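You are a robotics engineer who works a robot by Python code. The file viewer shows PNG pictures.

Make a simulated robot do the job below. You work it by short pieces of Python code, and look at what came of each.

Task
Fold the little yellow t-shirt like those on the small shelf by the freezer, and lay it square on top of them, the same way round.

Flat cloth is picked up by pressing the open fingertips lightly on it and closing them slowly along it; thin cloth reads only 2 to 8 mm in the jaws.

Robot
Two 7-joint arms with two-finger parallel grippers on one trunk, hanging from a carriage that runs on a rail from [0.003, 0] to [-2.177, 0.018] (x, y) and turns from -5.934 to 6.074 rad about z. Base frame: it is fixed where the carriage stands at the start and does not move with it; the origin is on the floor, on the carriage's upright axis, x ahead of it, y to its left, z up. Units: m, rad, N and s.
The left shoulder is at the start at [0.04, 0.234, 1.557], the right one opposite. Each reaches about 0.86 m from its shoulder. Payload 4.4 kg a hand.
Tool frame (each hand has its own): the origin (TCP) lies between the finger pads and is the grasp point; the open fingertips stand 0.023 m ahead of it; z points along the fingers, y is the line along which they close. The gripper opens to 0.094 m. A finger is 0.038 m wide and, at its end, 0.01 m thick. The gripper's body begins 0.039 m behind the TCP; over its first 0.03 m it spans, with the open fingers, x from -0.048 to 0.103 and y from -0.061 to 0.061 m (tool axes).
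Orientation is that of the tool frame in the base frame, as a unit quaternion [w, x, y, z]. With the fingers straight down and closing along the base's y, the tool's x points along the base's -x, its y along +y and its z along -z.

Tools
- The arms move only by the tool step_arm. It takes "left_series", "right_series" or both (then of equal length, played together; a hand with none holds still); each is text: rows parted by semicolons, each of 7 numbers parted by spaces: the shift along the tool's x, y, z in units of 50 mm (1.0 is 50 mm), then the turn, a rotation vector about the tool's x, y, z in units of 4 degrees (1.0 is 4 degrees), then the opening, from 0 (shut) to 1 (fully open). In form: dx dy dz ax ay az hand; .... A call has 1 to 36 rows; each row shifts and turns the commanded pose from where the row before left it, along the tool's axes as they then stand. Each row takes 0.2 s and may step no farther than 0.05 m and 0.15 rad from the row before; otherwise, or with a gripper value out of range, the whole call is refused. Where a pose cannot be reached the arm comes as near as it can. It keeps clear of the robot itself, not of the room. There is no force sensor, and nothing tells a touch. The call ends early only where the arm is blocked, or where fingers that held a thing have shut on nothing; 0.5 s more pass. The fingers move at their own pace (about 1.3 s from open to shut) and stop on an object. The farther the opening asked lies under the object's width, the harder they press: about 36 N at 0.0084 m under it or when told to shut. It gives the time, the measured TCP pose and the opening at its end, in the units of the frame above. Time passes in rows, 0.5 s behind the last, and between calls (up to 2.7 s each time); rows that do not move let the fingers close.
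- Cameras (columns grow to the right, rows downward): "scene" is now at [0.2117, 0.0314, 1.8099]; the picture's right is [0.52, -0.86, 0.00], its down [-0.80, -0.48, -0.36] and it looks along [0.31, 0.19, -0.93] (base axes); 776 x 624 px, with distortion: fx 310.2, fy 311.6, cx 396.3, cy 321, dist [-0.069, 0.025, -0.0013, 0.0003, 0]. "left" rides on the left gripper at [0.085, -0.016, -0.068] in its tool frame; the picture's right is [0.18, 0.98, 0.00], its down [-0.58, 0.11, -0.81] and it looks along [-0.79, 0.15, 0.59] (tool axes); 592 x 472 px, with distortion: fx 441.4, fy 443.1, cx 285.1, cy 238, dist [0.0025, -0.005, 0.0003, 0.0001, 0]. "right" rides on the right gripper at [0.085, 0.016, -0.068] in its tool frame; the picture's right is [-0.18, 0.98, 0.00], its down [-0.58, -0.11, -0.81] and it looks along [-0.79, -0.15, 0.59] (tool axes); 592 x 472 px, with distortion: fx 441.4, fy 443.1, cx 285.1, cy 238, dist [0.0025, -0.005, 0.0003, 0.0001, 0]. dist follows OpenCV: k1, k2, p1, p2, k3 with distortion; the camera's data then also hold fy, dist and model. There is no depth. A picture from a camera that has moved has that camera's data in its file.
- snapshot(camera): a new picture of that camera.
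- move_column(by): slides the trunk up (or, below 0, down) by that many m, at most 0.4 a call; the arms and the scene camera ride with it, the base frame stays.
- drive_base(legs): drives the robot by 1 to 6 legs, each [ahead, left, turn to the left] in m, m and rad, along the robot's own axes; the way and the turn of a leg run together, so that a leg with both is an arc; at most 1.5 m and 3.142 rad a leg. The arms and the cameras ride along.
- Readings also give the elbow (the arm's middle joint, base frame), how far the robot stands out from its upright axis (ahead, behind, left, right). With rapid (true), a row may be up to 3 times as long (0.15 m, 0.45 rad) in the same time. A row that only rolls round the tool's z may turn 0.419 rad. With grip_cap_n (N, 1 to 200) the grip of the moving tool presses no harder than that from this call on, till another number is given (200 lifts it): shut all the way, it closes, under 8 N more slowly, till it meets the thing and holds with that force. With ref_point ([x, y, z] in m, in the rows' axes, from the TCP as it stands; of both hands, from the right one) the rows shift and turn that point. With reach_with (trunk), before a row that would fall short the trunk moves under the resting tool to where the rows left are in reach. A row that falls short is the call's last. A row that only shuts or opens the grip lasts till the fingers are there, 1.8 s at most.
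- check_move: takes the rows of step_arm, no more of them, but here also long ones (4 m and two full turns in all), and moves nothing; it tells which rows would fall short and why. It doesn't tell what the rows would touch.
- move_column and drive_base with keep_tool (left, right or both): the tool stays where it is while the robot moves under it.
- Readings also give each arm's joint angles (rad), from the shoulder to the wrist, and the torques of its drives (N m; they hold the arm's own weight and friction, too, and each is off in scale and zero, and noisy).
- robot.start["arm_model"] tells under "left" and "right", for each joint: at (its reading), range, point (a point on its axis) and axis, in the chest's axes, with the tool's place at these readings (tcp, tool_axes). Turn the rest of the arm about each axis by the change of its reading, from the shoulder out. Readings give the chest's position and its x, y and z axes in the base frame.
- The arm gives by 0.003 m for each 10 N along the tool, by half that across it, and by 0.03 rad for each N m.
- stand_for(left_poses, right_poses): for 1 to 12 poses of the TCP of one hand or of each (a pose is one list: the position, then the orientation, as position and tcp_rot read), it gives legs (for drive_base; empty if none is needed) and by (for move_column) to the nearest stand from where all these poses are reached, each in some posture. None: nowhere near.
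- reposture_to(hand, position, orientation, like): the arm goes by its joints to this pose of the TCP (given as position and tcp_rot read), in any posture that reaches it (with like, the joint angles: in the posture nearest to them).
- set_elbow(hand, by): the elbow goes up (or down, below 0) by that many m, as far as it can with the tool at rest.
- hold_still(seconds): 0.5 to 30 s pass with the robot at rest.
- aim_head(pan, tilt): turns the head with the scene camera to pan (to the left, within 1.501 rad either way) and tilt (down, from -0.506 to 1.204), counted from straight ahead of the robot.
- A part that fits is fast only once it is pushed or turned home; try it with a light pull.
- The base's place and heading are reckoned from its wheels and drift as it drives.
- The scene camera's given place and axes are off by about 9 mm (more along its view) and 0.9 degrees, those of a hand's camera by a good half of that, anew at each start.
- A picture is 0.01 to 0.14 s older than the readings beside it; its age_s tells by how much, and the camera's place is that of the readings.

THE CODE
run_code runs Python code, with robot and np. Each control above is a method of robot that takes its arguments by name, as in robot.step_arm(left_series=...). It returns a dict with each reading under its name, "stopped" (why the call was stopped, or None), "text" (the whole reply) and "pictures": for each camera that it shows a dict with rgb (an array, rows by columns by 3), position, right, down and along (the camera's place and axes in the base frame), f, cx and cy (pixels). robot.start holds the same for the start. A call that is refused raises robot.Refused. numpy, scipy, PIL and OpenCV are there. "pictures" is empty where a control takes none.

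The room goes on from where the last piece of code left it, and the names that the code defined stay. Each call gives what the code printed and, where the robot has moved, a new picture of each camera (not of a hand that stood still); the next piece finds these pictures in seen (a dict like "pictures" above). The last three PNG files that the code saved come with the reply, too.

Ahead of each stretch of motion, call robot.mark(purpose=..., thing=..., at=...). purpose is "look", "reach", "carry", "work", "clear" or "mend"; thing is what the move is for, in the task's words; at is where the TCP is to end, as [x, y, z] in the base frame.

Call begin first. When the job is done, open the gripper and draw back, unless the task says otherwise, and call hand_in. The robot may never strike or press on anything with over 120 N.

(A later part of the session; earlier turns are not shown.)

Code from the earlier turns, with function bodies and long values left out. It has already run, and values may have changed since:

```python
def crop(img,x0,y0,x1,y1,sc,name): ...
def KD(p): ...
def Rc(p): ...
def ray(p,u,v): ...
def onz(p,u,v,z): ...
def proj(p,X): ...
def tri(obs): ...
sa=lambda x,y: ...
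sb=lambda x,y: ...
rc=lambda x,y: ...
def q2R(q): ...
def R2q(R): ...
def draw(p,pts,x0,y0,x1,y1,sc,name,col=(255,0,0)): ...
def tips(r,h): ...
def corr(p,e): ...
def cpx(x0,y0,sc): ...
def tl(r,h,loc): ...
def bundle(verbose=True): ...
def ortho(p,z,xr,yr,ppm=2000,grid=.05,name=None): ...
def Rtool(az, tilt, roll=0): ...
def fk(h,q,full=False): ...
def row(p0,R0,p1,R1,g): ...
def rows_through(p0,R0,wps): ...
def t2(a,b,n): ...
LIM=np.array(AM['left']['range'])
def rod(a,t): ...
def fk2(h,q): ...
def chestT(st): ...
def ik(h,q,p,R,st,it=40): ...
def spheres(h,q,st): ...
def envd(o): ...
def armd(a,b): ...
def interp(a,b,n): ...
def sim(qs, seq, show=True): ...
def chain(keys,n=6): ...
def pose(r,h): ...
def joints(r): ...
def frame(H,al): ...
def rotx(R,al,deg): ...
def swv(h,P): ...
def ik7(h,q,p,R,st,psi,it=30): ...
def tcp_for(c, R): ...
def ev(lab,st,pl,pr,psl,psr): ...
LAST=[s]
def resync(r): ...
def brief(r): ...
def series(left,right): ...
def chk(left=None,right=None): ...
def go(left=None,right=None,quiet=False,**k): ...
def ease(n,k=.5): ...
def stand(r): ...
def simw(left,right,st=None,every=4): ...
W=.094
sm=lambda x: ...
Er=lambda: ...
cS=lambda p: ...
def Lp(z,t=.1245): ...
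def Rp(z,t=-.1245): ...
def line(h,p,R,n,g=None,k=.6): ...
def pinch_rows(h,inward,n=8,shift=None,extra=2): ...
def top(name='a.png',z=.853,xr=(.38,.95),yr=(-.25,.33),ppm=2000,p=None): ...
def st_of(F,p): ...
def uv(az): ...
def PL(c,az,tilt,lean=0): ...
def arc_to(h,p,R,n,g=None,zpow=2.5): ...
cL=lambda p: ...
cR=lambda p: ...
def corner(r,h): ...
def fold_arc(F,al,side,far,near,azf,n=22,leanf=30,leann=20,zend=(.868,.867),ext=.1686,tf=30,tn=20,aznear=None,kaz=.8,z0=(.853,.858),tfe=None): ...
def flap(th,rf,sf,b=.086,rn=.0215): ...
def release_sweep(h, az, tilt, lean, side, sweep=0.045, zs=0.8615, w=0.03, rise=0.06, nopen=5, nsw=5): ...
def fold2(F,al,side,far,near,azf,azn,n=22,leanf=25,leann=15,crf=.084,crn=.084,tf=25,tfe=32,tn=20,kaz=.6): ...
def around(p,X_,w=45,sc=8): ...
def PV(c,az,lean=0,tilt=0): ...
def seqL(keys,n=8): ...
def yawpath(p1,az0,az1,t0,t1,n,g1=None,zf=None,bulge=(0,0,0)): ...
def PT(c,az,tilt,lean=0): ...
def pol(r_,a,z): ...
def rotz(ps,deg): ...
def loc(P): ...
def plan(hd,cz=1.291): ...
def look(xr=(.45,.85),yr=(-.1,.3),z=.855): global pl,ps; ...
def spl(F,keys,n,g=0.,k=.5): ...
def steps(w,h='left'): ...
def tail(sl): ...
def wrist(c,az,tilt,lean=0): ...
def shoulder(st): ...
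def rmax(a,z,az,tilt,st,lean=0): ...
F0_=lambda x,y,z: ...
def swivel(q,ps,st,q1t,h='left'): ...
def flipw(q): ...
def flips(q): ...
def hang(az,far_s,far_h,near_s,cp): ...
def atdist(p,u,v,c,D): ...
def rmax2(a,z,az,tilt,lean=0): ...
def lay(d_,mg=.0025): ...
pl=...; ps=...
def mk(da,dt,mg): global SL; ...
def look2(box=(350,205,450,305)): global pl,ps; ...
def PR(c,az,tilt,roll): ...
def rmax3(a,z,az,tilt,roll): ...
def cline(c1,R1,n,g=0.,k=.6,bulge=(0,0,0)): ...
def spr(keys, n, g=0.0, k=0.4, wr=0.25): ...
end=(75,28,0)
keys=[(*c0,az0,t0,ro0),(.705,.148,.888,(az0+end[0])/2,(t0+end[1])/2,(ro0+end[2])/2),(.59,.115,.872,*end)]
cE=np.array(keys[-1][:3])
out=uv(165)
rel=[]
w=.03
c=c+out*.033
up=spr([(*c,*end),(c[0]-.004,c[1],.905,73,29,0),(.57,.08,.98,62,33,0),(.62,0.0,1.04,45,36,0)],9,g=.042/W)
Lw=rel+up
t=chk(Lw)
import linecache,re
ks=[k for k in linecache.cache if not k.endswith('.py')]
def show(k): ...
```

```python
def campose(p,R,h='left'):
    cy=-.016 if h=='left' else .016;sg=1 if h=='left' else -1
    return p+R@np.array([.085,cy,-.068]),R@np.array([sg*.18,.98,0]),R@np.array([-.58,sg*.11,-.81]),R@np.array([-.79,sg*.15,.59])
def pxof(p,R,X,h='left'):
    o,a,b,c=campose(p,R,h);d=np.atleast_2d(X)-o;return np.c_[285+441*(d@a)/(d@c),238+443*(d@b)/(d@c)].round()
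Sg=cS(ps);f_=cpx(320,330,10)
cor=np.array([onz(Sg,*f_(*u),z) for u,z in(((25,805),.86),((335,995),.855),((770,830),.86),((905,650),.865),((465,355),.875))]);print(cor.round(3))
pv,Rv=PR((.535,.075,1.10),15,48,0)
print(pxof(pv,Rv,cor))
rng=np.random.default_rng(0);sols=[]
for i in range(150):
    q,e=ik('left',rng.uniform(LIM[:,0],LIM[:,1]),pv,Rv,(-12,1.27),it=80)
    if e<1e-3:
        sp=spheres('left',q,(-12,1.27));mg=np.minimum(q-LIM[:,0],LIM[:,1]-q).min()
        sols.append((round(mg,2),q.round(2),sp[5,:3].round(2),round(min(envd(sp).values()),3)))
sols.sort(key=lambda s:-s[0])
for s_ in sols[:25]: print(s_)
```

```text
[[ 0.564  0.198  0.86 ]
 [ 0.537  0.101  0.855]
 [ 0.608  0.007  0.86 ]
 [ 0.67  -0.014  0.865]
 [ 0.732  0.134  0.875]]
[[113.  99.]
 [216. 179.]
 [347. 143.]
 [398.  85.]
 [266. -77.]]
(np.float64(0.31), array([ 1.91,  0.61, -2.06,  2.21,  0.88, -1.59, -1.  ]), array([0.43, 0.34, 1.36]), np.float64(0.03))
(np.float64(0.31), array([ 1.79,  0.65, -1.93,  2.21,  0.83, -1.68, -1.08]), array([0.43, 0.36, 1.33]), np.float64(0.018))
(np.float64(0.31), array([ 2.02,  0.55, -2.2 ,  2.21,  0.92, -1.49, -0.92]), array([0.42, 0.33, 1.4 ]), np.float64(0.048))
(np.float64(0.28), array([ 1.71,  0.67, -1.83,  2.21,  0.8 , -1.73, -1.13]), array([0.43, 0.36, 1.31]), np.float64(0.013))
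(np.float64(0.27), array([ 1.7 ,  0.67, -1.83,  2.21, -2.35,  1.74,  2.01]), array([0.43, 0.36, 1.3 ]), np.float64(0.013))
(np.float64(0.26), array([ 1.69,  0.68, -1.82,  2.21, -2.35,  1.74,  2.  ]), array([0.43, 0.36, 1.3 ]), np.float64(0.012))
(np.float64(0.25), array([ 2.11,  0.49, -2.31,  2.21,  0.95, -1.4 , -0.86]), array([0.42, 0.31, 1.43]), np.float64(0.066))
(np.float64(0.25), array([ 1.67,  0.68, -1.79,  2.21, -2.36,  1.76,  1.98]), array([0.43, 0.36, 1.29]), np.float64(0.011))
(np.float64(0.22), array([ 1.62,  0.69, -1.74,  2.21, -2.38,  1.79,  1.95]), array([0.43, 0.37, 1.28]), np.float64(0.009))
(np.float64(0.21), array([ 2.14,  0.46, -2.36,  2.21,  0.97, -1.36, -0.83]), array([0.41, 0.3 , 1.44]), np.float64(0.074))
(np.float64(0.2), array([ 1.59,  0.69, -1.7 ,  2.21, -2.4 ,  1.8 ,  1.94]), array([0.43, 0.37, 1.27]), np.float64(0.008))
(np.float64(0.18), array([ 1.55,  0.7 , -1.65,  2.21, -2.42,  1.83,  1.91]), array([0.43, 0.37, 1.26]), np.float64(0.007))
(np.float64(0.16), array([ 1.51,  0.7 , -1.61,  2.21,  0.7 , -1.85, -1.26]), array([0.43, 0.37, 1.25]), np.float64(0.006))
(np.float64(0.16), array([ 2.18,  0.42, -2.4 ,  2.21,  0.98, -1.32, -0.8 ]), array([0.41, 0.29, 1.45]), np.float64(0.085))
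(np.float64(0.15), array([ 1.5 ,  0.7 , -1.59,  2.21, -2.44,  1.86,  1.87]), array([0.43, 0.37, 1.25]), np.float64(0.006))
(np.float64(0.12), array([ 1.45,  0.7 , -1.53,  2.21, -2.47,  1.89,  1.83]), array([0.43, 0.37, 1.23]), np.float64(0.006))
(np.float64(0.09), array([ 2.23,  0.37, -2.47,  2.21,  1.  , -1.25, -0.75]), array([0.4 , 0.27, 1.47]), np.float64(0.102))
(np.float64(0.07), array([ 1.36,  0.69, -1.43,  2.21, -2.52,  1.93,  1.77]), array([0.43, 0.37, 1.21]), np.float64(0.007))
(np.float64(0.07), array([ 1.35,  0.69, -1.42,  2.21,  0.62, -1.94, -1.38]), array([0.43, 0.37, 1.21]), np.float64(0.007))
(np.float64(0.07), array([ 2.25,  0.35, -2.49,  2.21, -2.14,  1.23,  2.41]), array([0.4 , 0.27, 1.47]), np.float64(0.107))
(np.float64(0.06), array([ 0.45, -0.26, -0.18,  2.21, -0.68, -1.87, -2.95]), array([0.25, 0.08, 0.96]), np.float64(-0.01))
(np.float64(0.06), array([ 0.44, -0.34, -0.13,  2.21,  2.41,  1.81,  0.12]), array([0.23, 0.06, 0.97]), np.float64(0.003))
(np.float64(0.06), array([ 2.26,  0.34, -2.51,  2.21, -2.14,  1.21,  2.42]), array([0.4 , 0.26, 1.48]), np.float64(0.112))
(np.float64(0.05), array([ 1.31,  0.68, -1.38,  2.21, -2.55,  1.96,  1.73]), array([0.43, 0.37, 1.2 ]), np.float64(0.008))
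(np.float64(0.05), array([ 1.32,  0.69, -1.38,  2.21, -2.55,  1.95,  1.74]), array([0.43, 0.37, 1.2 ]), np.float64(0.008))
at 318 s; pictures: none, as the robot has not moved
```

```python
def viewpose(X,az,tilt,dist,u=300,v=115,h='left',roll=0):
    R=Rtool(az,tilt,180+roll);o,a,b,c=campose(np.zeros(3),R,h);d=c+a*(u-285)/441+b*(v-238)/443;d/=np.linalg.norm(d)
    return np.array(X)-d*dist-o,R
for az_,ti_ in((45,50),(30,55),(20,55),(45,60)):
    pv,Rv=viewpose((.63,.095,.865),az_,ti_,.36);print(az_,ti_,pv.round(3),pxof(pv,Rv,cor).tolist())
    Lw=line('left',pv,Rv,7,g=.8);chk(Lw);q=simw(Lw,None,every=6)
```

```text
45 50 [0.547 0.064 1.104] [[150.0, 54.0], [204.0, 181.0], [345.0, 218.0], [419.0, 192.0], [376.0, -14.0]]
check: left hand would fall short: row 5, 6, 7 (row 5: joint 4 at its end (1 is at the shoulder); short by 0.017 m and 0.035 rad; the last pose is in reach with the trunk moved by 0.1 m; with reach_with the robot looks for a place from which the rows are in reach)
0       err 0.000 0.000 arms 0.345 L wall 0.122 R table 0.259 elb [0.54 0.25 1.29] [-0.35 -0.46  1.18] [ 1.3  1.9 -1.6  2.3 -2.1  1.8  2.4] [ 1.3  0.8 -1.4  2.   1.1 -1.4 -2.2]
6       err 0.041 0.000 arms 0.345 L wall 0.111 R table 0.259 elb [0.53 0.26 1.32] [-0.35 -0.46  1.18] [ 1.1  2.  -1.5  2.5 -2.2  2.   2.6] [ 1.3  0.8 -1.4  2.   1.1 -1.4 -2.2]
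worst [0.0412 0.    ] [0.3447 0.1051 0.2592]
30 55 [0.524 0.077 1.096] [[141.0, 97.0], [225.0, 205.0], [371.0, 203.0], [434.0, 158.0], [340.0, -27.0]]
check: left hand would fall short: row 4, 5, 6, 7 (row 4: joint 4 at its end (1 is at the shoulder); short by 0.025 m and 0.087 rad; the last pose is in reach with the trunk moved by 0.15 m; with reach_with the robot looks for a place from which the rows are in reach)
0       err 0.000 0.000 arms 0.345 L wall 0.120 R table 0.259 elb [0.54 0.25 1.29] [-0.35 -0.46  1.18] [ 1.3  1.9 -1.6  2.4 -2.1  1.8  2.4] [ 1.3  0.8 -1.4  2.   1.1 -1.4 -2.2]
6       err 0.088 0.000 arms 0.345 L wall 0.087 R table 0.259 elb [0.52 0.29 1.26] [-0.35 -0.46  1.18] [ 1.5  2.  -1.9  2.5 -2.5  2.   2.3] [ 1.3  0.8 -1.4  2.   1.1 -1.4 -2.2]
worst [0.0884 0.    ] [0.3447 0.0871 0.2592]
20 55 [0.523 0.095 1.096] [[142.0, 125.0], [242.0, 217.0], [384.0, 189.0], [439.0, 134.0], [316.0, -33.0]]
check: left hand would fall short: row 3, 4, 5, 6, 7 (row 3: joint 4 at its end (1 is at the shoulder); short by 0.008 m and 0.035 rad; the last pose is in reach with the trunk moved by 0.2 m; with reach_with the robot looks for a place from which the rows are in reach)
0       err 0.000 0.000 arms 0.345 L wall 0.118 R table 0.259 elb [0.54 0.26 1.29] [-0.35 -0.46  1.18] [ 1.3  1.9 -1.6  2.4 -2.1  1.8  2.4] [ 1.3  0.8 -1.4  2.   1.1 -1.4 -2.2]
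6       err 0.105 0.000 arms 0.345 L wall 0.024 R table 0.259 elb [0.45 0.35 1.24] [-0.35 -0.46  1.18] [ 1.6  2.3 -2.   2.5 -2.8  1.7  1.9] [ 1.3  0.8 -1.4  2.   1.1 -1.4 -2.2]
worst [0.1047 0.    ] [0.3447 0.0238 0.2592]
45 60 [0.519 0.036 1.086] [[150.0, 57.0], [203.0, 182.0], [350.0, 218.0], [423.0, 191.0], [369.0, -4.0]]
check: left hand would fall short: row 4, 5, 6, 7 (row 4: joint 4, 6 at its end (1 is at the shoulder); short by 0.007 m and 0.017 rad; the last pose is in reach with the trunk moved by 0.1 m; with reach_with the robot looks for a place from which the rows are in reach)
0       err 0.000 0.000 arms 0.345 L wall 0.126 R table 0.259 elb [0.55 0.25 1.29] [-0.35 -0.46  1.18] [ 1.3  1.9 -1.6  2.3 -2.1  1.8  2.5] [ 1.3  0.8 -1.4  2.   1.1 -1.4 -2.2]
6       err 0.049 0.000 arms 0.345 L pegs 0.203 R table 0.259 elb [0.58 0.14 1.35] [-0.35 -0.46  1.18] [ 0.   1.9 -0.7  2.5 -2.   2.   3. ] [ 1.3  0.8 -1.4  2.   1.1 -1.4 -2.2]
worst [0.0485 0.    ] [0.3447 0.1264 0.2592]
at 318 s; pictures: scene
```

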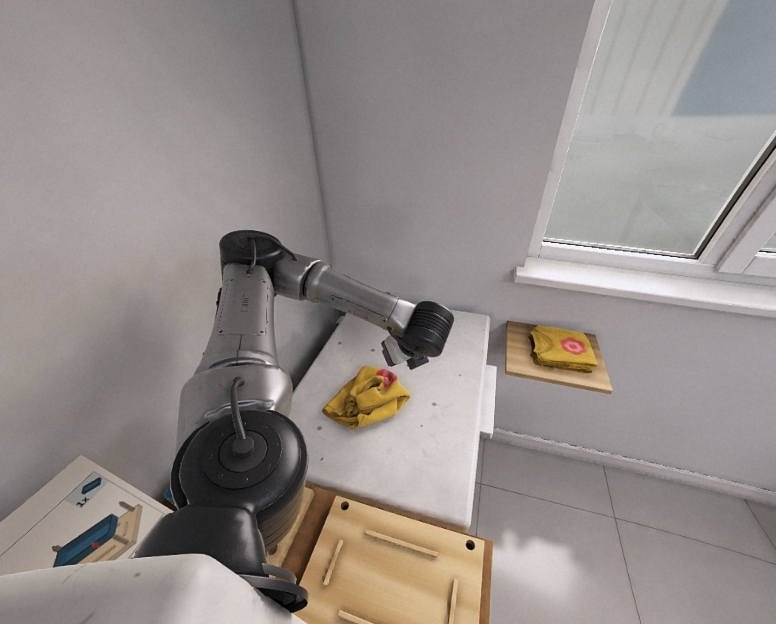

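```python
for az_,ti_ in((45,30),(40,22),(45,15)):
    pv,Rv=viewpose((.635,.105,.865),az_,ti_,.37,v=120);print(az_,ti_,pv.round(3),pxof(pv,Rv,cor).tolist())
    Lw=line('left',pv,Rv,6,g=1.);t=chk(Lw);q=simw(Lw,None,every=6)
    if 'every row' in t and envd(spheres('left',q['left'],stand(LAST[0])))['wall']>.06:
        robot.mark(purpose='look',thing='little yellow t-shirt',at=[float(x) for x in pv])
        r=go(Lw);look2((320,330,440,440));break
```

```text
45 30 [0.615 0.141 1.126] [[157.0, 72.0], [212.0, 189.0], [338.0, 223.0], [408.0, 203.0], [389.0, 4.0]]
check: every row is in reach
0       err 0.000 0.000 arms 0.345 L wall 0.109 R table 0.259 elb [0.53 0.27 1.29] [-0.35 -0.46  1.18] [ 1.3  2.  -1.6  2.3 -2.1  1.8  2.4] [ 1.3  0.8 -1.4  2.   1.1 -1.4 -2.2]
5       err 0.000 0.000 arms 0.345 L wall 0.006 R table 0.259 elb [0.41 0.37 1.32] [-0.35 -0.46  1.18] [ 1.3  2.4 -1.5  2.4 -2.   1.6  2. ] [ 1.3  0.8 -1.4  2.   1.1 -1.4 -2.2]
worst [0. 0.] [0.3447 0.0059 0.2592]
40 22 [0.646 0.165 1.122] [[155.0, 85.0], [219.0, 190.0], [345.0, 213.0], [413.0, 191.0], [385.0, -2.0]]
check: every row is in reach
0       err 0.000 0.000 arms 0.345 L wall 0.105 R table 0.259 elb [0.53 0.27 1.29] [-0.35 -0.46  1.18] [ 1.3  2.  -1.6  2.3 -2.1  1.8  2.4] [ 1.3  0.8 -1.4  2.   1.1 -1.4 -2.2]
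5       err 0.000 0.000 arms 0.345 L wall -0.002 R table 0.259 elb [0.39 0.38 1.32] [-0.35 -0.46  1.18] [ 1.4  2.4 -1.5  2.2 -1.9  1.5  1.7] [ 1.3  0.8 -1.4  2.   1.1 -1.4 -2.2]
worst [0. 0.] [ 0.3447 -0.002   0.2592]
45 15 [0.663 0.188 1.114] [[156.0, 72.0], [213.0, 177.0], [334.0, 210.0], [403.0, 196.0], [397.0, 11.0]]
check: every row is in reach
0       err 0.000 0.000 arms 0.345 L wall 0.103 R table 0.259 elb [0.53 0.27 1.29] [-0.35 -0.46  1.18] [ 1.3  2.  -1.6  2.3 -2.1  1.7  2.4] [ 1.3  0.8 -1.4  2.   1.1 -1.4 -2.2]
5       err 0.000 0.000 arms 0.345 L wall -0.003 R table 0.259 elb [0.39 0.38 1.31] [-0.35 -0.46  1.18] [ 1.4  2.4 -1.5  2.1 -1.7  1.5  1.7] [ 1.3  0.8 -1.4  2.   1.1 -1.4 -2.2]
worst [0.0001 0.    ] [ 0.3447 -0.0032  0.2592]
at 318 s; pictures: scene
```

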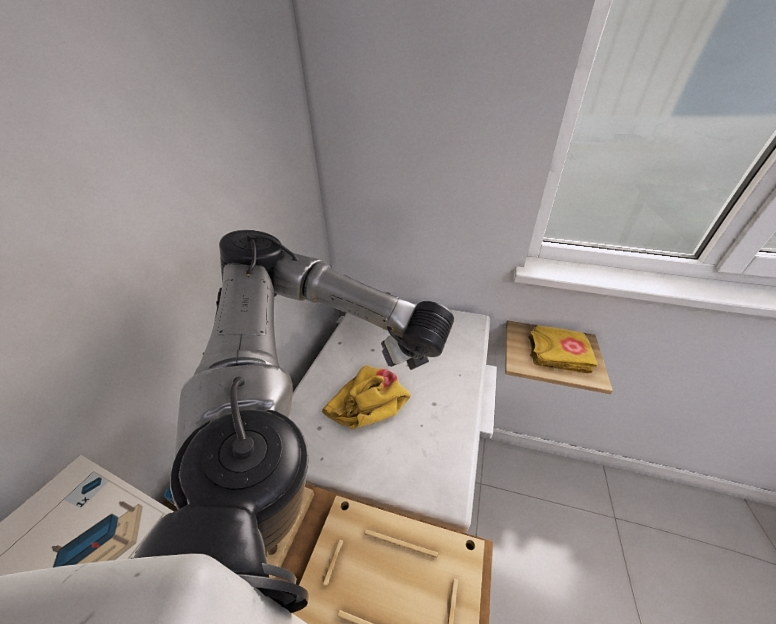

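```python
def enum(h,p,R,st,n=120,seed=0,minclr=.03):
    rng=np.random.default_rng(seed);sols=[]
    for i in range(n):
        q,e=ik(h,rng.uniform(LIM[:,0],LIM[:,1]),p,R,st,it=70)
        if e<1e-3:
            sp=spheres(h,q,st);mg=np.minimum(q-LIM[:,0],LIM[:,1]-q).min();d=envd(sp);d.pop('lid');k=min(d,key=d.get)
            if d[k]>minclr: sols.append((round(float(mg),2),q.round(2).tolist(),sp[5,:3].round(2).tolist(),k,round(float(d[k]),3)))
    sols.sort(key=lambda s:-s[2][2]);return sols
for st_ in((-12,1.27),(-25,1.27)):
  for nm,c_,az_,ti_ in(('A',(.64,.16,.87),0,22),('C',(.52,.16,.87),0,15),('D',(.68,.15,1.02),0,25)):
    s_=[x for x in enum('left',*PR(c_,az_,ti_,0),st_) if x[1][5]<0];print(st_,nm,len(s_))
    for x in s_[::max(1,len(s_)//7)]: print('   ',x)
```

```text
(-12, 1.27) A 8
    (0.02, [1.72, -0.35, 2.55, 1.52, -1.25, -0.46, 1.86], [0.42, 0.04, 1.3], 'wall', 0.154)
    (0.02, [1.72, -0.35, 2.55, 1.52, -1.25, -0.46, 1.86], [0.42, 0.04, 1.3], 'wall', 0.154)
    (0.02, [1.72, -0.35, 2.54, 1.52, -1.24, -0.46, 1.86], [0.41, 0.04, 1.3], 'wall', 0.154)
    (0.02, [1.72, -0.35, 2.55, 1.52, -1.25, -0.46, 1.86], [0.42, 0.04, 1.3], 'wall', 0.154)
    (0.03, [1.72, -0.35, 2.53, 1.52, -1.24, -0.47, 1.87], [0.41, 0.04, 1.3], 'wall', 0.154)
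    (0.02, [1.72, 0.54, -2.55, 1.52, 1.21, -0.57, -1.62], [0.45, 0.32, 1.29], 'wall', 0.05)
    (0.05, [1.71, 0.55, -2.52, 1.52, 1.2, -0.59, -1.64], [0.45, 0.33, 1.29], 'wall', 0.046)
    (0.02, [1.72, 0.54, -2.55, 1.52, 1.21, -0.57, -1.62], [0.45, 0.32, 1.29], 'wall', 0.05)
(-12, 1.27) C 0
(-12, 1.27) D 22
    (0.02, [2.01, -0.37, 2.55, 1.57, -1.66, -0.52, 2.21], [0.39, 0.04, 1.4], 'wall', 0.154)
    (0.02, [2.01, -0.37, 2.55, 1.57, -1.67, -0.52, 2.21], [0.39, 0.04, 1.4], 'wall', 0.154)
    (0.03, [2.01, 0.55, -2.54, 1.57, 1.52, -0.68, -1.89], [0.43, 0.33, 1.39], 'wall', 0.041)
    (0.02, [0.86, -0.38, 0.62, 1.57, -0.62, -1.67, 2.75], [0.34, 0.04, 1.06], 'pegs', 0.069)
    (0.02, [0.86, -0.38, 0.61, 1.57, -0.62, -1.67, 2.75], [0.34, 0.04, 1.06], 'pegs', 0.069)
    (0.26, [0.79, 0.45, -0.44, 1.57, 0.47, -1.75, -2.57], [0.38, 0.31, 1.05], 'poster', 0.048)
    (0.07, [0.83, -0.33, 0.53, 1.57, -0.55, -1.71, 2.81], [0.34, 0.06, 1.05], 'pegs', 0.048)
    (0.21, [0.75, 0.35, -0.29, 1.57, 0.33, -1.8, -2.69], [0.37, 0.28, 1.03], 'poster', 0.055)
(-25, 1.27) A 11
    (0.02, [1.75, -0.12, 2.54, 1.72, -0.97, -0.51, 1.52], [0.46, 0.01, 1.31], 'pegs', 0.173)
    (0.02, [1.76, -0.11, 2.54, 1.72, -0.97, -0.51, 1.51], [0.46, 0.02, 1.31], 'pegs', 0.173)
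    (0.03, [1.75, -0.12, 2.54, 1.72, -0.97, -0.51, 1.52], [0.46, 0.01, 1.31], 'pegs', 0.173)
    (0.03, [1.75, -0.12, 2.54, 1.72, -0.97, -0.52, 1.53], [0.46, 0.01, 1.31], 'pegs', 0.173)
    (0.11, [1.59, -0.29, 2.27, 1.72, -0.98, -0.74, 1.78], [0.43, -0.04, 1.26], 'pegs', 0.174)
    (0.09, [1.57, -0.31, 2.23, 1.72, -0.97, -0.77, 1.81], [0.43, -0.04, 1.25], 'pegs', 0.174)
    (0.04, [1.49, -0.36, 2.12, 1.72, -0.96, -0.84, 1.88], [0.41, -0.05, 1.23], 'pegs', 0.174)
    (0.04, [0.7, -0.37, 1.03, 1.72, -0.57, -1.45, 2.55], [0.31, -0.01, 1.01], 'table', 0.043)
    (0.03, [0.71, -0.37, 1.05, 1.72, -0.58, -1.45, 2.53], [0.31, -0.01, 1.01], 'table', 0.046)
    (0.02, [0.73, -0.38, 1.07, 1.72, -0.59, -1.44, 2.52], [0.31, -0.01, 1.01], 'table', 0.05)
    (0.05, [0.68, -0.36, 1.01, 1.72, -0.55, -1.47, 2.56], [0.31, -0.0, 1.0], 'table', 0.039)
(-25, 1.27) C 7
    (0.02, [1.76, -0.26, 2.54, 2.05, -0.82, -0.68, 1.39], [0.43, -0.03, 1.31], 'pegs', 0.09)
    (0.02, [1.76, -0.26, 2.55, 2.05, -0.82, -0.68, 1.39], [0.43, -0.03, 1.31], 'pegs', 0.089)
    (0.02, [1.76, -0.26, 2.54, 2.05, -0.82, -0.68, 1.39], [0.43, -0.03, 1.31], 'pegs', 0.09)
    (0.03, [1.75, -0.27, 2.53, 2.06, -0.83, -0.69, 1.4], [0.43, -0.03, 1.31], 'pegs', 0.089)
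    (0.08, [1.73, -0.3, 2.49, 2.05, -0.84, -0.73, 1.46], [0.42, -0.04, 1.3], 'pegs', 0.089)
    (0.06, [1.69, -0.34, 2.44, 2.05, -0.85, -0.77, 1.51], [0.42, -0.05, 1.29], 'pegs', 0.089)
    (0.03, [1.67, -0.37, 2.41, 2.05, -0.86, -0.8, 1.55], [0.41, -0.06, 1.28], 'pegs', 0.089)
(-25, 1.27) D 25
    (0.02, [-0.86, 2.55, 0.09, 1.78, 1.47, -0.41, -1.65], [0.46, 0.28, 1.45], 'wall', 0.099)
    (0.02, [-0.86, 2.55, 0.09, 1.78, 1.47, -0.41, -1.65], [0.46, 0.28, 1.45], 'wall', 0.1)
    (0.02, [2.1, -0.11, 2.55, 1.78, -1.47, -0.43, 1.87], [0.43, 0.03, 1.44], 'wall', 0.179)
    (0.14, [-0.88, 2.43, 0.22, 1.78, 1.41, -0.55, -1.68], [0.46, 0.31, 1.43], 'wall', 0.064)
    (0.03, [1.0, -0.37, 1.03, 1.78, -0.8, -1.61, 2.47], [0.37, -0.04, 1.09], 'table', 0.129)
    (0.06, [0.96, -0.34, 0.97, 1.78, -0.76, -1.64, 2.51], [0.37, -0.03, 1.08], 'table', 0.116)
    (0.07, [0.95, -0.33, 0.95, 1.78, -0.74, -1.66, 2.52], [0.37, -0.02, 1.07], 'table', 0.111)
    (0.15, [0.85, -0.25, 0.8, 1.78, -0.63, -1.75, 2.63], [0.37, 0.01, 1.04], 'table', 0.08)
    (0.14, [0.54, 0.58, -0.08, 1.78, 0.43, -1.86, -2.61], [0.39, 0.3, 1.02], 'table', 0.055)
at 318 s; pictures: none, as the robot has not moved
```

```python
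for az_,ti_ in((70,48),(80,48),(65,42),(90,50)):
    pv,Rv=viewpose((.635,.105,.865),az_,ti_,.36,v=130);print(az_,ti_,pv.round(3),pxof(pv,Rv,cor).tolist())
    Lw=line('left',pv,Rv,7,g=1.);t=chk(Lw);q=simw(Lw,None,every=7)
```

```text
70 48 [0.578 0.061 1.108] [[184.0, 24.0], [181.0, 161.0], [296.0, 254.0], [372.0, 262.0], [415.0, 62.0]]
check: every row is in reach
0       err 0.000 0.000 arms 0.345 L wall 0.124 R table 0.259 elb [0.55 0.25 1.29] [-0.35 -0.46  1.18] [ 1.3  1.9 -1.6  2.3 -2.1  1.8  2.5] [ 1.3  0.8 -1.4  2.   1.1 -1.4 -2.2]
6       err 0.000 0.000 arms 0.345 L wall 0.126 R table 0.259 elb [0.54 0.25 1.34] [-0.35 -0.46  1.18] [ 0.9  2.  -1.3  2.4 -1.8  2.   2.9] [ 1.3  0.8 -1.4  2.   1.1 -1.4 -2.2]
worst [0. 0.] [0.3447 0.1202 0.2592]
80 48 [0.586 0.052 1.108] [[203.0, 5.0], [177.0, 139.0], [275.0, 252.0], [349.0, 273.0], [423.0, 84.0]]
check: every row is in reach
0       err 0.000 0.000 arms 0.345 L wall 0.126 R table 0.259 elb [0.55 0.25 1.29] [-0.35 -0.46  1.18] [ 1.3  1.9 -1.6  2.3 -2.1  1.8  2.5] [ 1.3  0.8 -1.4  2.   1.1 -1.4 -2.2]
6       err 0.005 0.000 arms 0.345 L wall 0.140 R table 0.259 elb [0.54 0.23 1.35] [-0.35 -0.46  1.18] [ 0.8  2.  -1.2  2.3 -1.7  2.   3. ] [ 1.3  0.8 -1.4  2.   1.1 -1.4 -2.2]
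worst [0.0047 0.    ] [0.3447 0.1261 0.2592]
65 42 [0.585 0.09  1.113] [[175.0, 32.0], [186.0, 170.0], [304.0, 251.0], [379.0, 253.0], [413.0, 51.0]]
check: every row is in reach
0       err 0.000 0.000 arms 0.345 L wall 0.120 R table 0.259 elb [0.54 0.25 1.29] [-0.35 -0.46  1.18] [ 1.3  1.9 -1.6  2.3 -2.1  1.8  2.5] [ 1.3  0.8 -1.4  2.   1.1 -1.4 -2.2]
6       err 0.000 0.000 arms 0.345 L wall 0.069 R table 0.259 elb [0.5  0.31 1.31] [-0.35 -0.46  1.18] [ 1.3  2.1 -1.5  2.4 -1.9  2.   2.6] [ 1.3  0.8 -1.4  2.   1.1 -1.4 -2.2]
worst [0.0001 0.    ] [0.3447 0.0689 0.2592]
90 50 [0.596 0.036 1.106] [[225.0, -8.0], [176.0, 117.0], [254.0, 247.0], [326.0, 281.0], [427.0, 106.0]]
check: every row is in reach
0       err 0.000 0.000 arms 0.345 L wall 0.129 R table 0.259 elb [0.55 0.25 1.28] [-0.35 -0.46  1.18] [ 1.3  1.9 -1.6  2.3 -2.1  1.9  2.5] [ 1.3  0.8 -1.4  2.   1.1 -1.4 -2.2]
6       err 0.029 0.000 arms 0.345 L wall 0.161 R table 0.259 elb [0.55 0.21 1.35] [-0.35 -0.46  1.18] [ 0.7  1.9 -1.   2.1 -1.6  2.   3. ] [ 1.3  0.8 -1.4  2.   1.1 -1.4 -2.2]
worst [0.0289 0.    ] [0.3447 0.1288 0.2592]
at 318 s; pictures: scene
```

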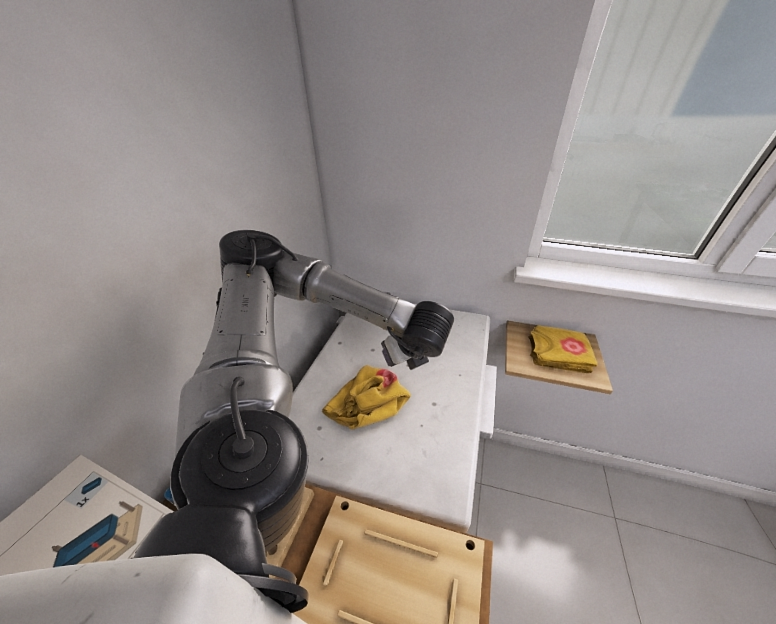

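```python
pv,Rv=viewpose((.63,.11,.865),68,46,.34,u=290,v=130)
Lw=line('left',pv,Rv,7,g=1.);t=chk(Lw);q=simw(Lw,None,every=7)
if 'every row' in t:
    robot.mark(purpose='look',thing='little yellow t-shirt',at=[float(x) for x in pv])
    r=go(Lw);PA=pl;SA=ps;look2((320,330,440,440));PB=pl
    crop(pl['rgb'],130,0,480,290,4,'l.png')
```

```text
check: every row is in reach
0       err 0.000 0.000 arms 0.345 L wall 0.123 R table 0.259 elb [0.54 0.25 1.29] [-0.35 -0.46  1.18] [ 1.3  1.9 -1.6  2.3 -2.1  1.8  2.5] [ 1.3  0.8 -1.4  2.   1.1 -1.4 -2.2]
6       err 0.000 0.000 arms 0.345 L wall 0.101 R table 0.259 elb [0.52 0.27 1.32] [-0.35 -0.46  1.18] [ 1.1  2.  -1.5  2.4 -1.9  2.   2.8] [ 1.3  0.8 -1.4  2.   1.1 -1.4 -2.2]
worst [0.0002 0.    ] [0.3447 0.1013 0.2592]
t 319.6 stopped None base [0.0015, -0.002, -1.224] chest [-0.0001, -0.0001, 1.2605]
left [0.5856 0.0752 1.0927] dev mm [ 0.3 -0.1  1.2] deg 0.08 w 0.0941 elb [0.526, 0.265, 1.339] 
   q [1.0, 2.025, -1.4, 2.381, -1.911, 1.92, 2.817] tau [0.15, 6.86, 8.54, 0.13, -0.16, 0.81, -0.01]
right [ 0.0045 -0.5412  1.0275] dev mm [0.  0.1 0.5] deg 0.10 w 0.0426 elb [-0.352, -0.455, 1.182] 
   q [1.274, 0.813, -1.438, 2.023, 1.063, -1.372, -2.171] tau [19.5, 4.43, 6.96, 1.54, -0.8, 0.14, 0.19]
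at 320 s; pictures: scene, left, c.png, l.png
```

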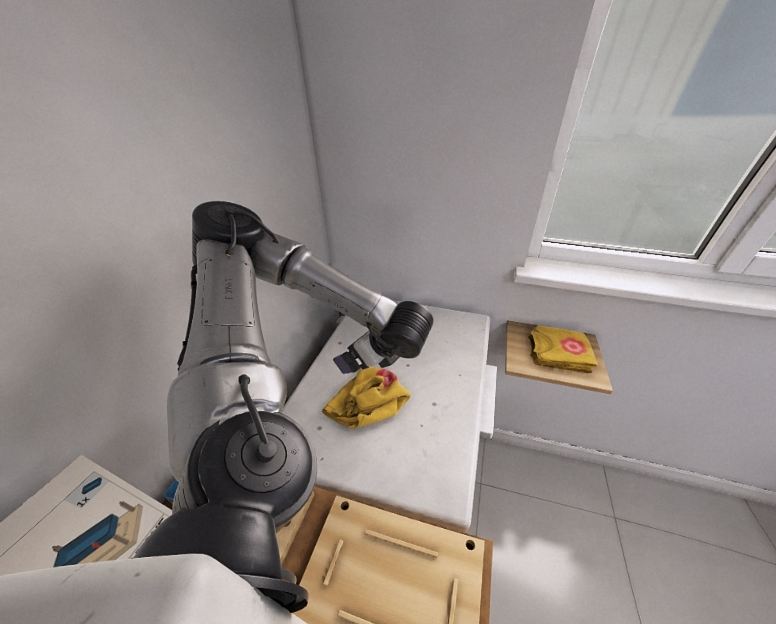

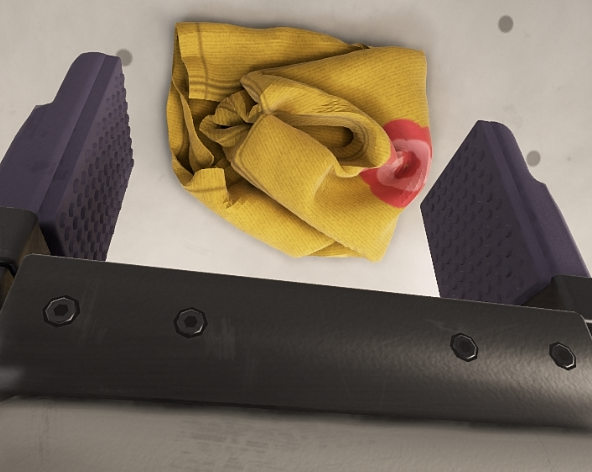

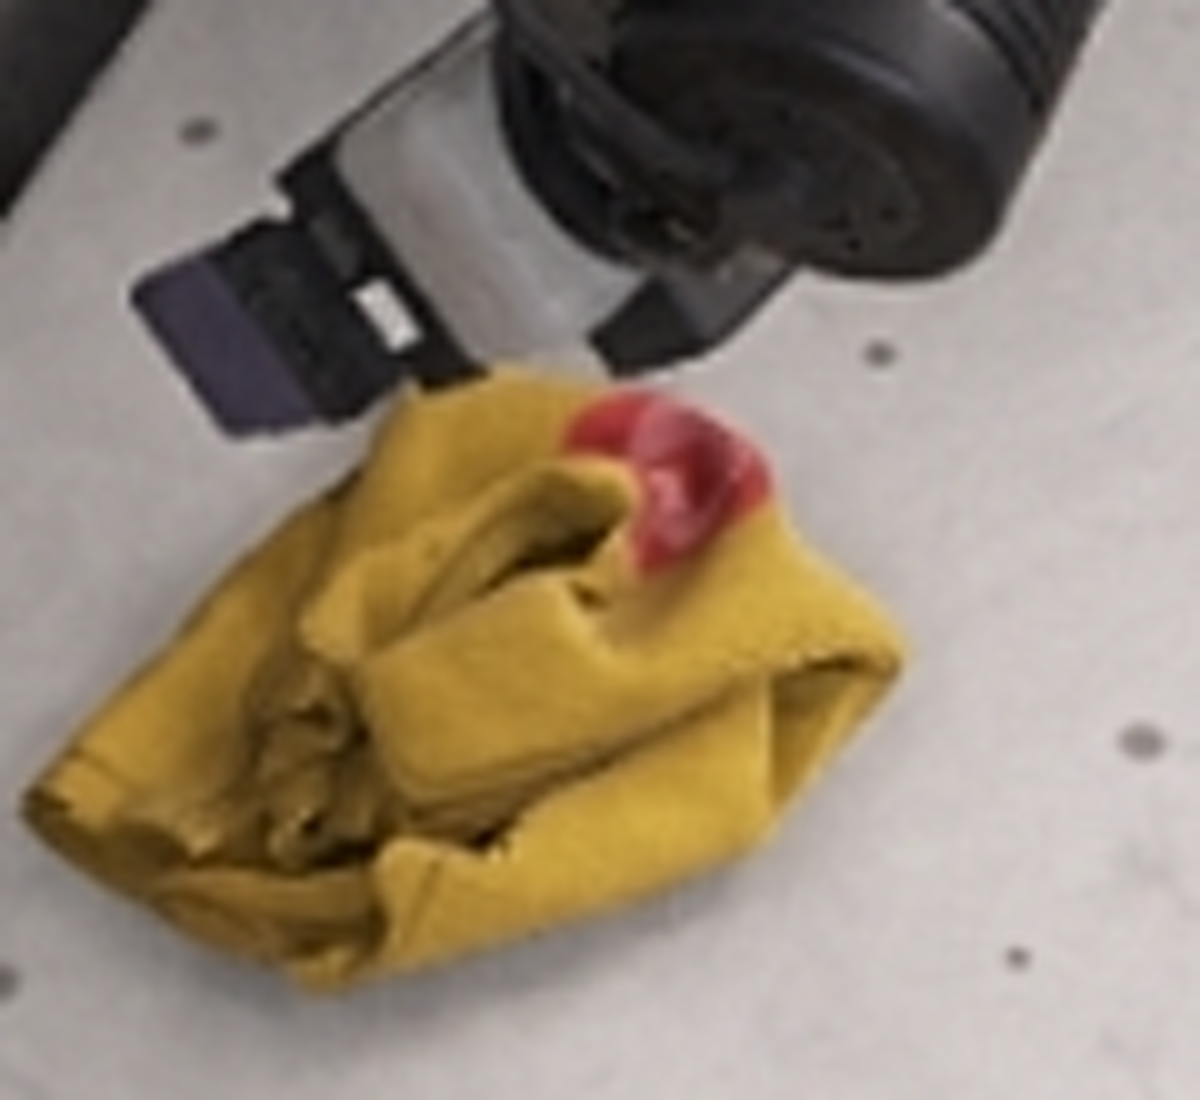

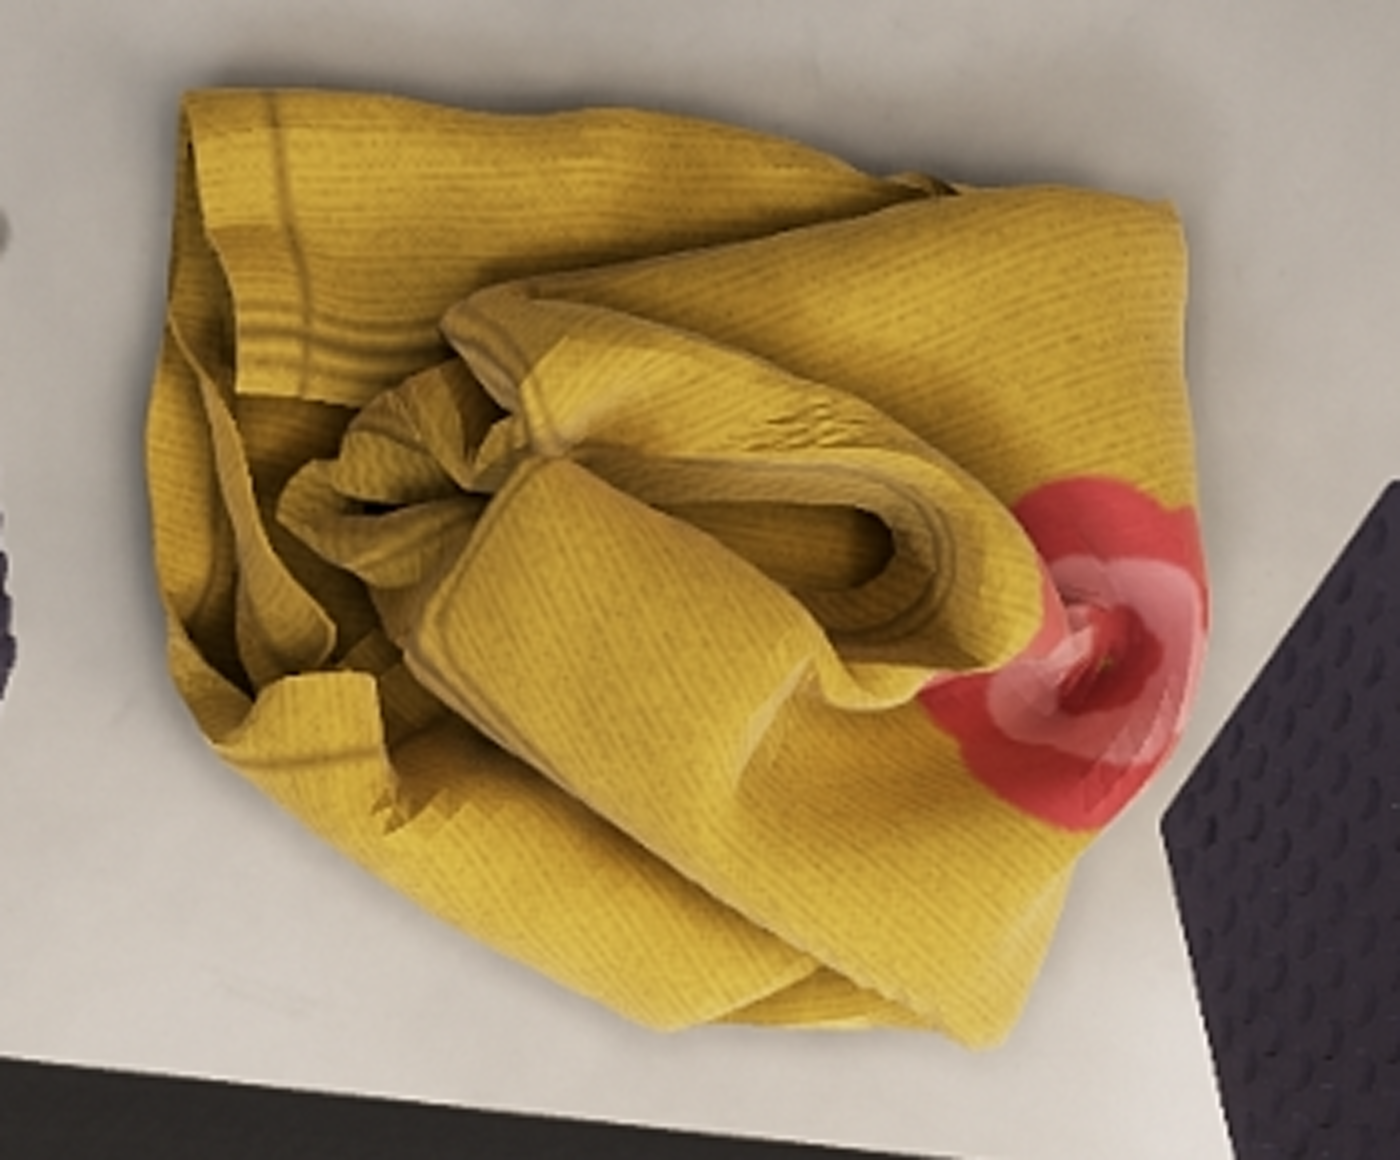

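```python
fB=cpx(130,0,4);fS=cpx(320,330,10);fA=cpx(0,0,2)
LB=cL(PB);LA=cL(PA);Sg=cS(SA)
obs={'farhem':[(LB,*fB(187,92)),(Sg,*fS(25,805))],
'diag':[(LB,*fB(670,1030)),(Sg,*fS(770,830)),(LA,*fA(478,270))],
'nearfold':[(LB,*fB(985,1048)),(Sg,*fS(905,650)),(LA,*fA(660,210))],
'farfold':[(LB,*fB(1175,205)),(Sg,*fS(465,355))],
'neckpts':[(LB,*fB(555,458)),(Sg,*fS(360,660))],
'nearsh':[(LB,*fB(422,632)),(Sg,*fS(420,800)),(LA,*fA(220,100))],
'farsh':[(LB,*fB(442,322)),(Sg,*fS(305,620))],
'tab1':[(LB,*fB(375,675)),(LA,*fA(220,135))],
'tab0':[(LB,*fB(285,678)),(LA,*fA(165,143)),(Sg,*fS(378,862))],
'hemfold':[(LB,*fB(220,745)),(LA,*fA(152,208))],
'kink':[(LB,*fB(812,625)),(Sg,*fS(560,578))],
'flower':[(LB,*fB(1110,665)),(Sg,*fS(715,490))]}
PT={}
for k_,o_ in obs.items():
    X_,e_=tri(o_);PT[k_]=X_;print(k_,X_.round(4),np.round(e_,4))
ortho(LB,.875,(.5,.78),(-.04,.24),4000,grid=.02,name='o.png');0
```

```text
farhem [0.5644 0.1989 0.8596] [0.0004 0.0004]
diag [0.6095 0.0075 0.8581] [0.0007 0.0003 0.0007]
nearfold [ 0.6732 -0.0135  0.8598] [0.0017 0.0006 0.0016]
farfold [0.744  0.1401 0.8611] [0.0006 0.0006]
neckpts [0.6099 0.1185 0.8913] [0.0002 0.0002]
nearsh [0.5798 0.0942 0.8808] [0.0017 0.0025 0.0013]
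farsh [0.5965 0.1326 0.9202] [0.0072 0.0072]
tab1 [0.5697 0.0904 0.867 ] [0.0003 0.0003]
tab0 [0.5566 0.0939 0.8858] [0.0021 0.0017 0.0005]
hemfold [0.5393 0.0849 0.8752] [0.0003 0.0003]
kink [0.6493 0.0785 0.8894] [0.002 0.002]
flower [0.7168 0.0553 0.8551] [0.0018 0.0018]
at 320 s; pictures: o.png
```

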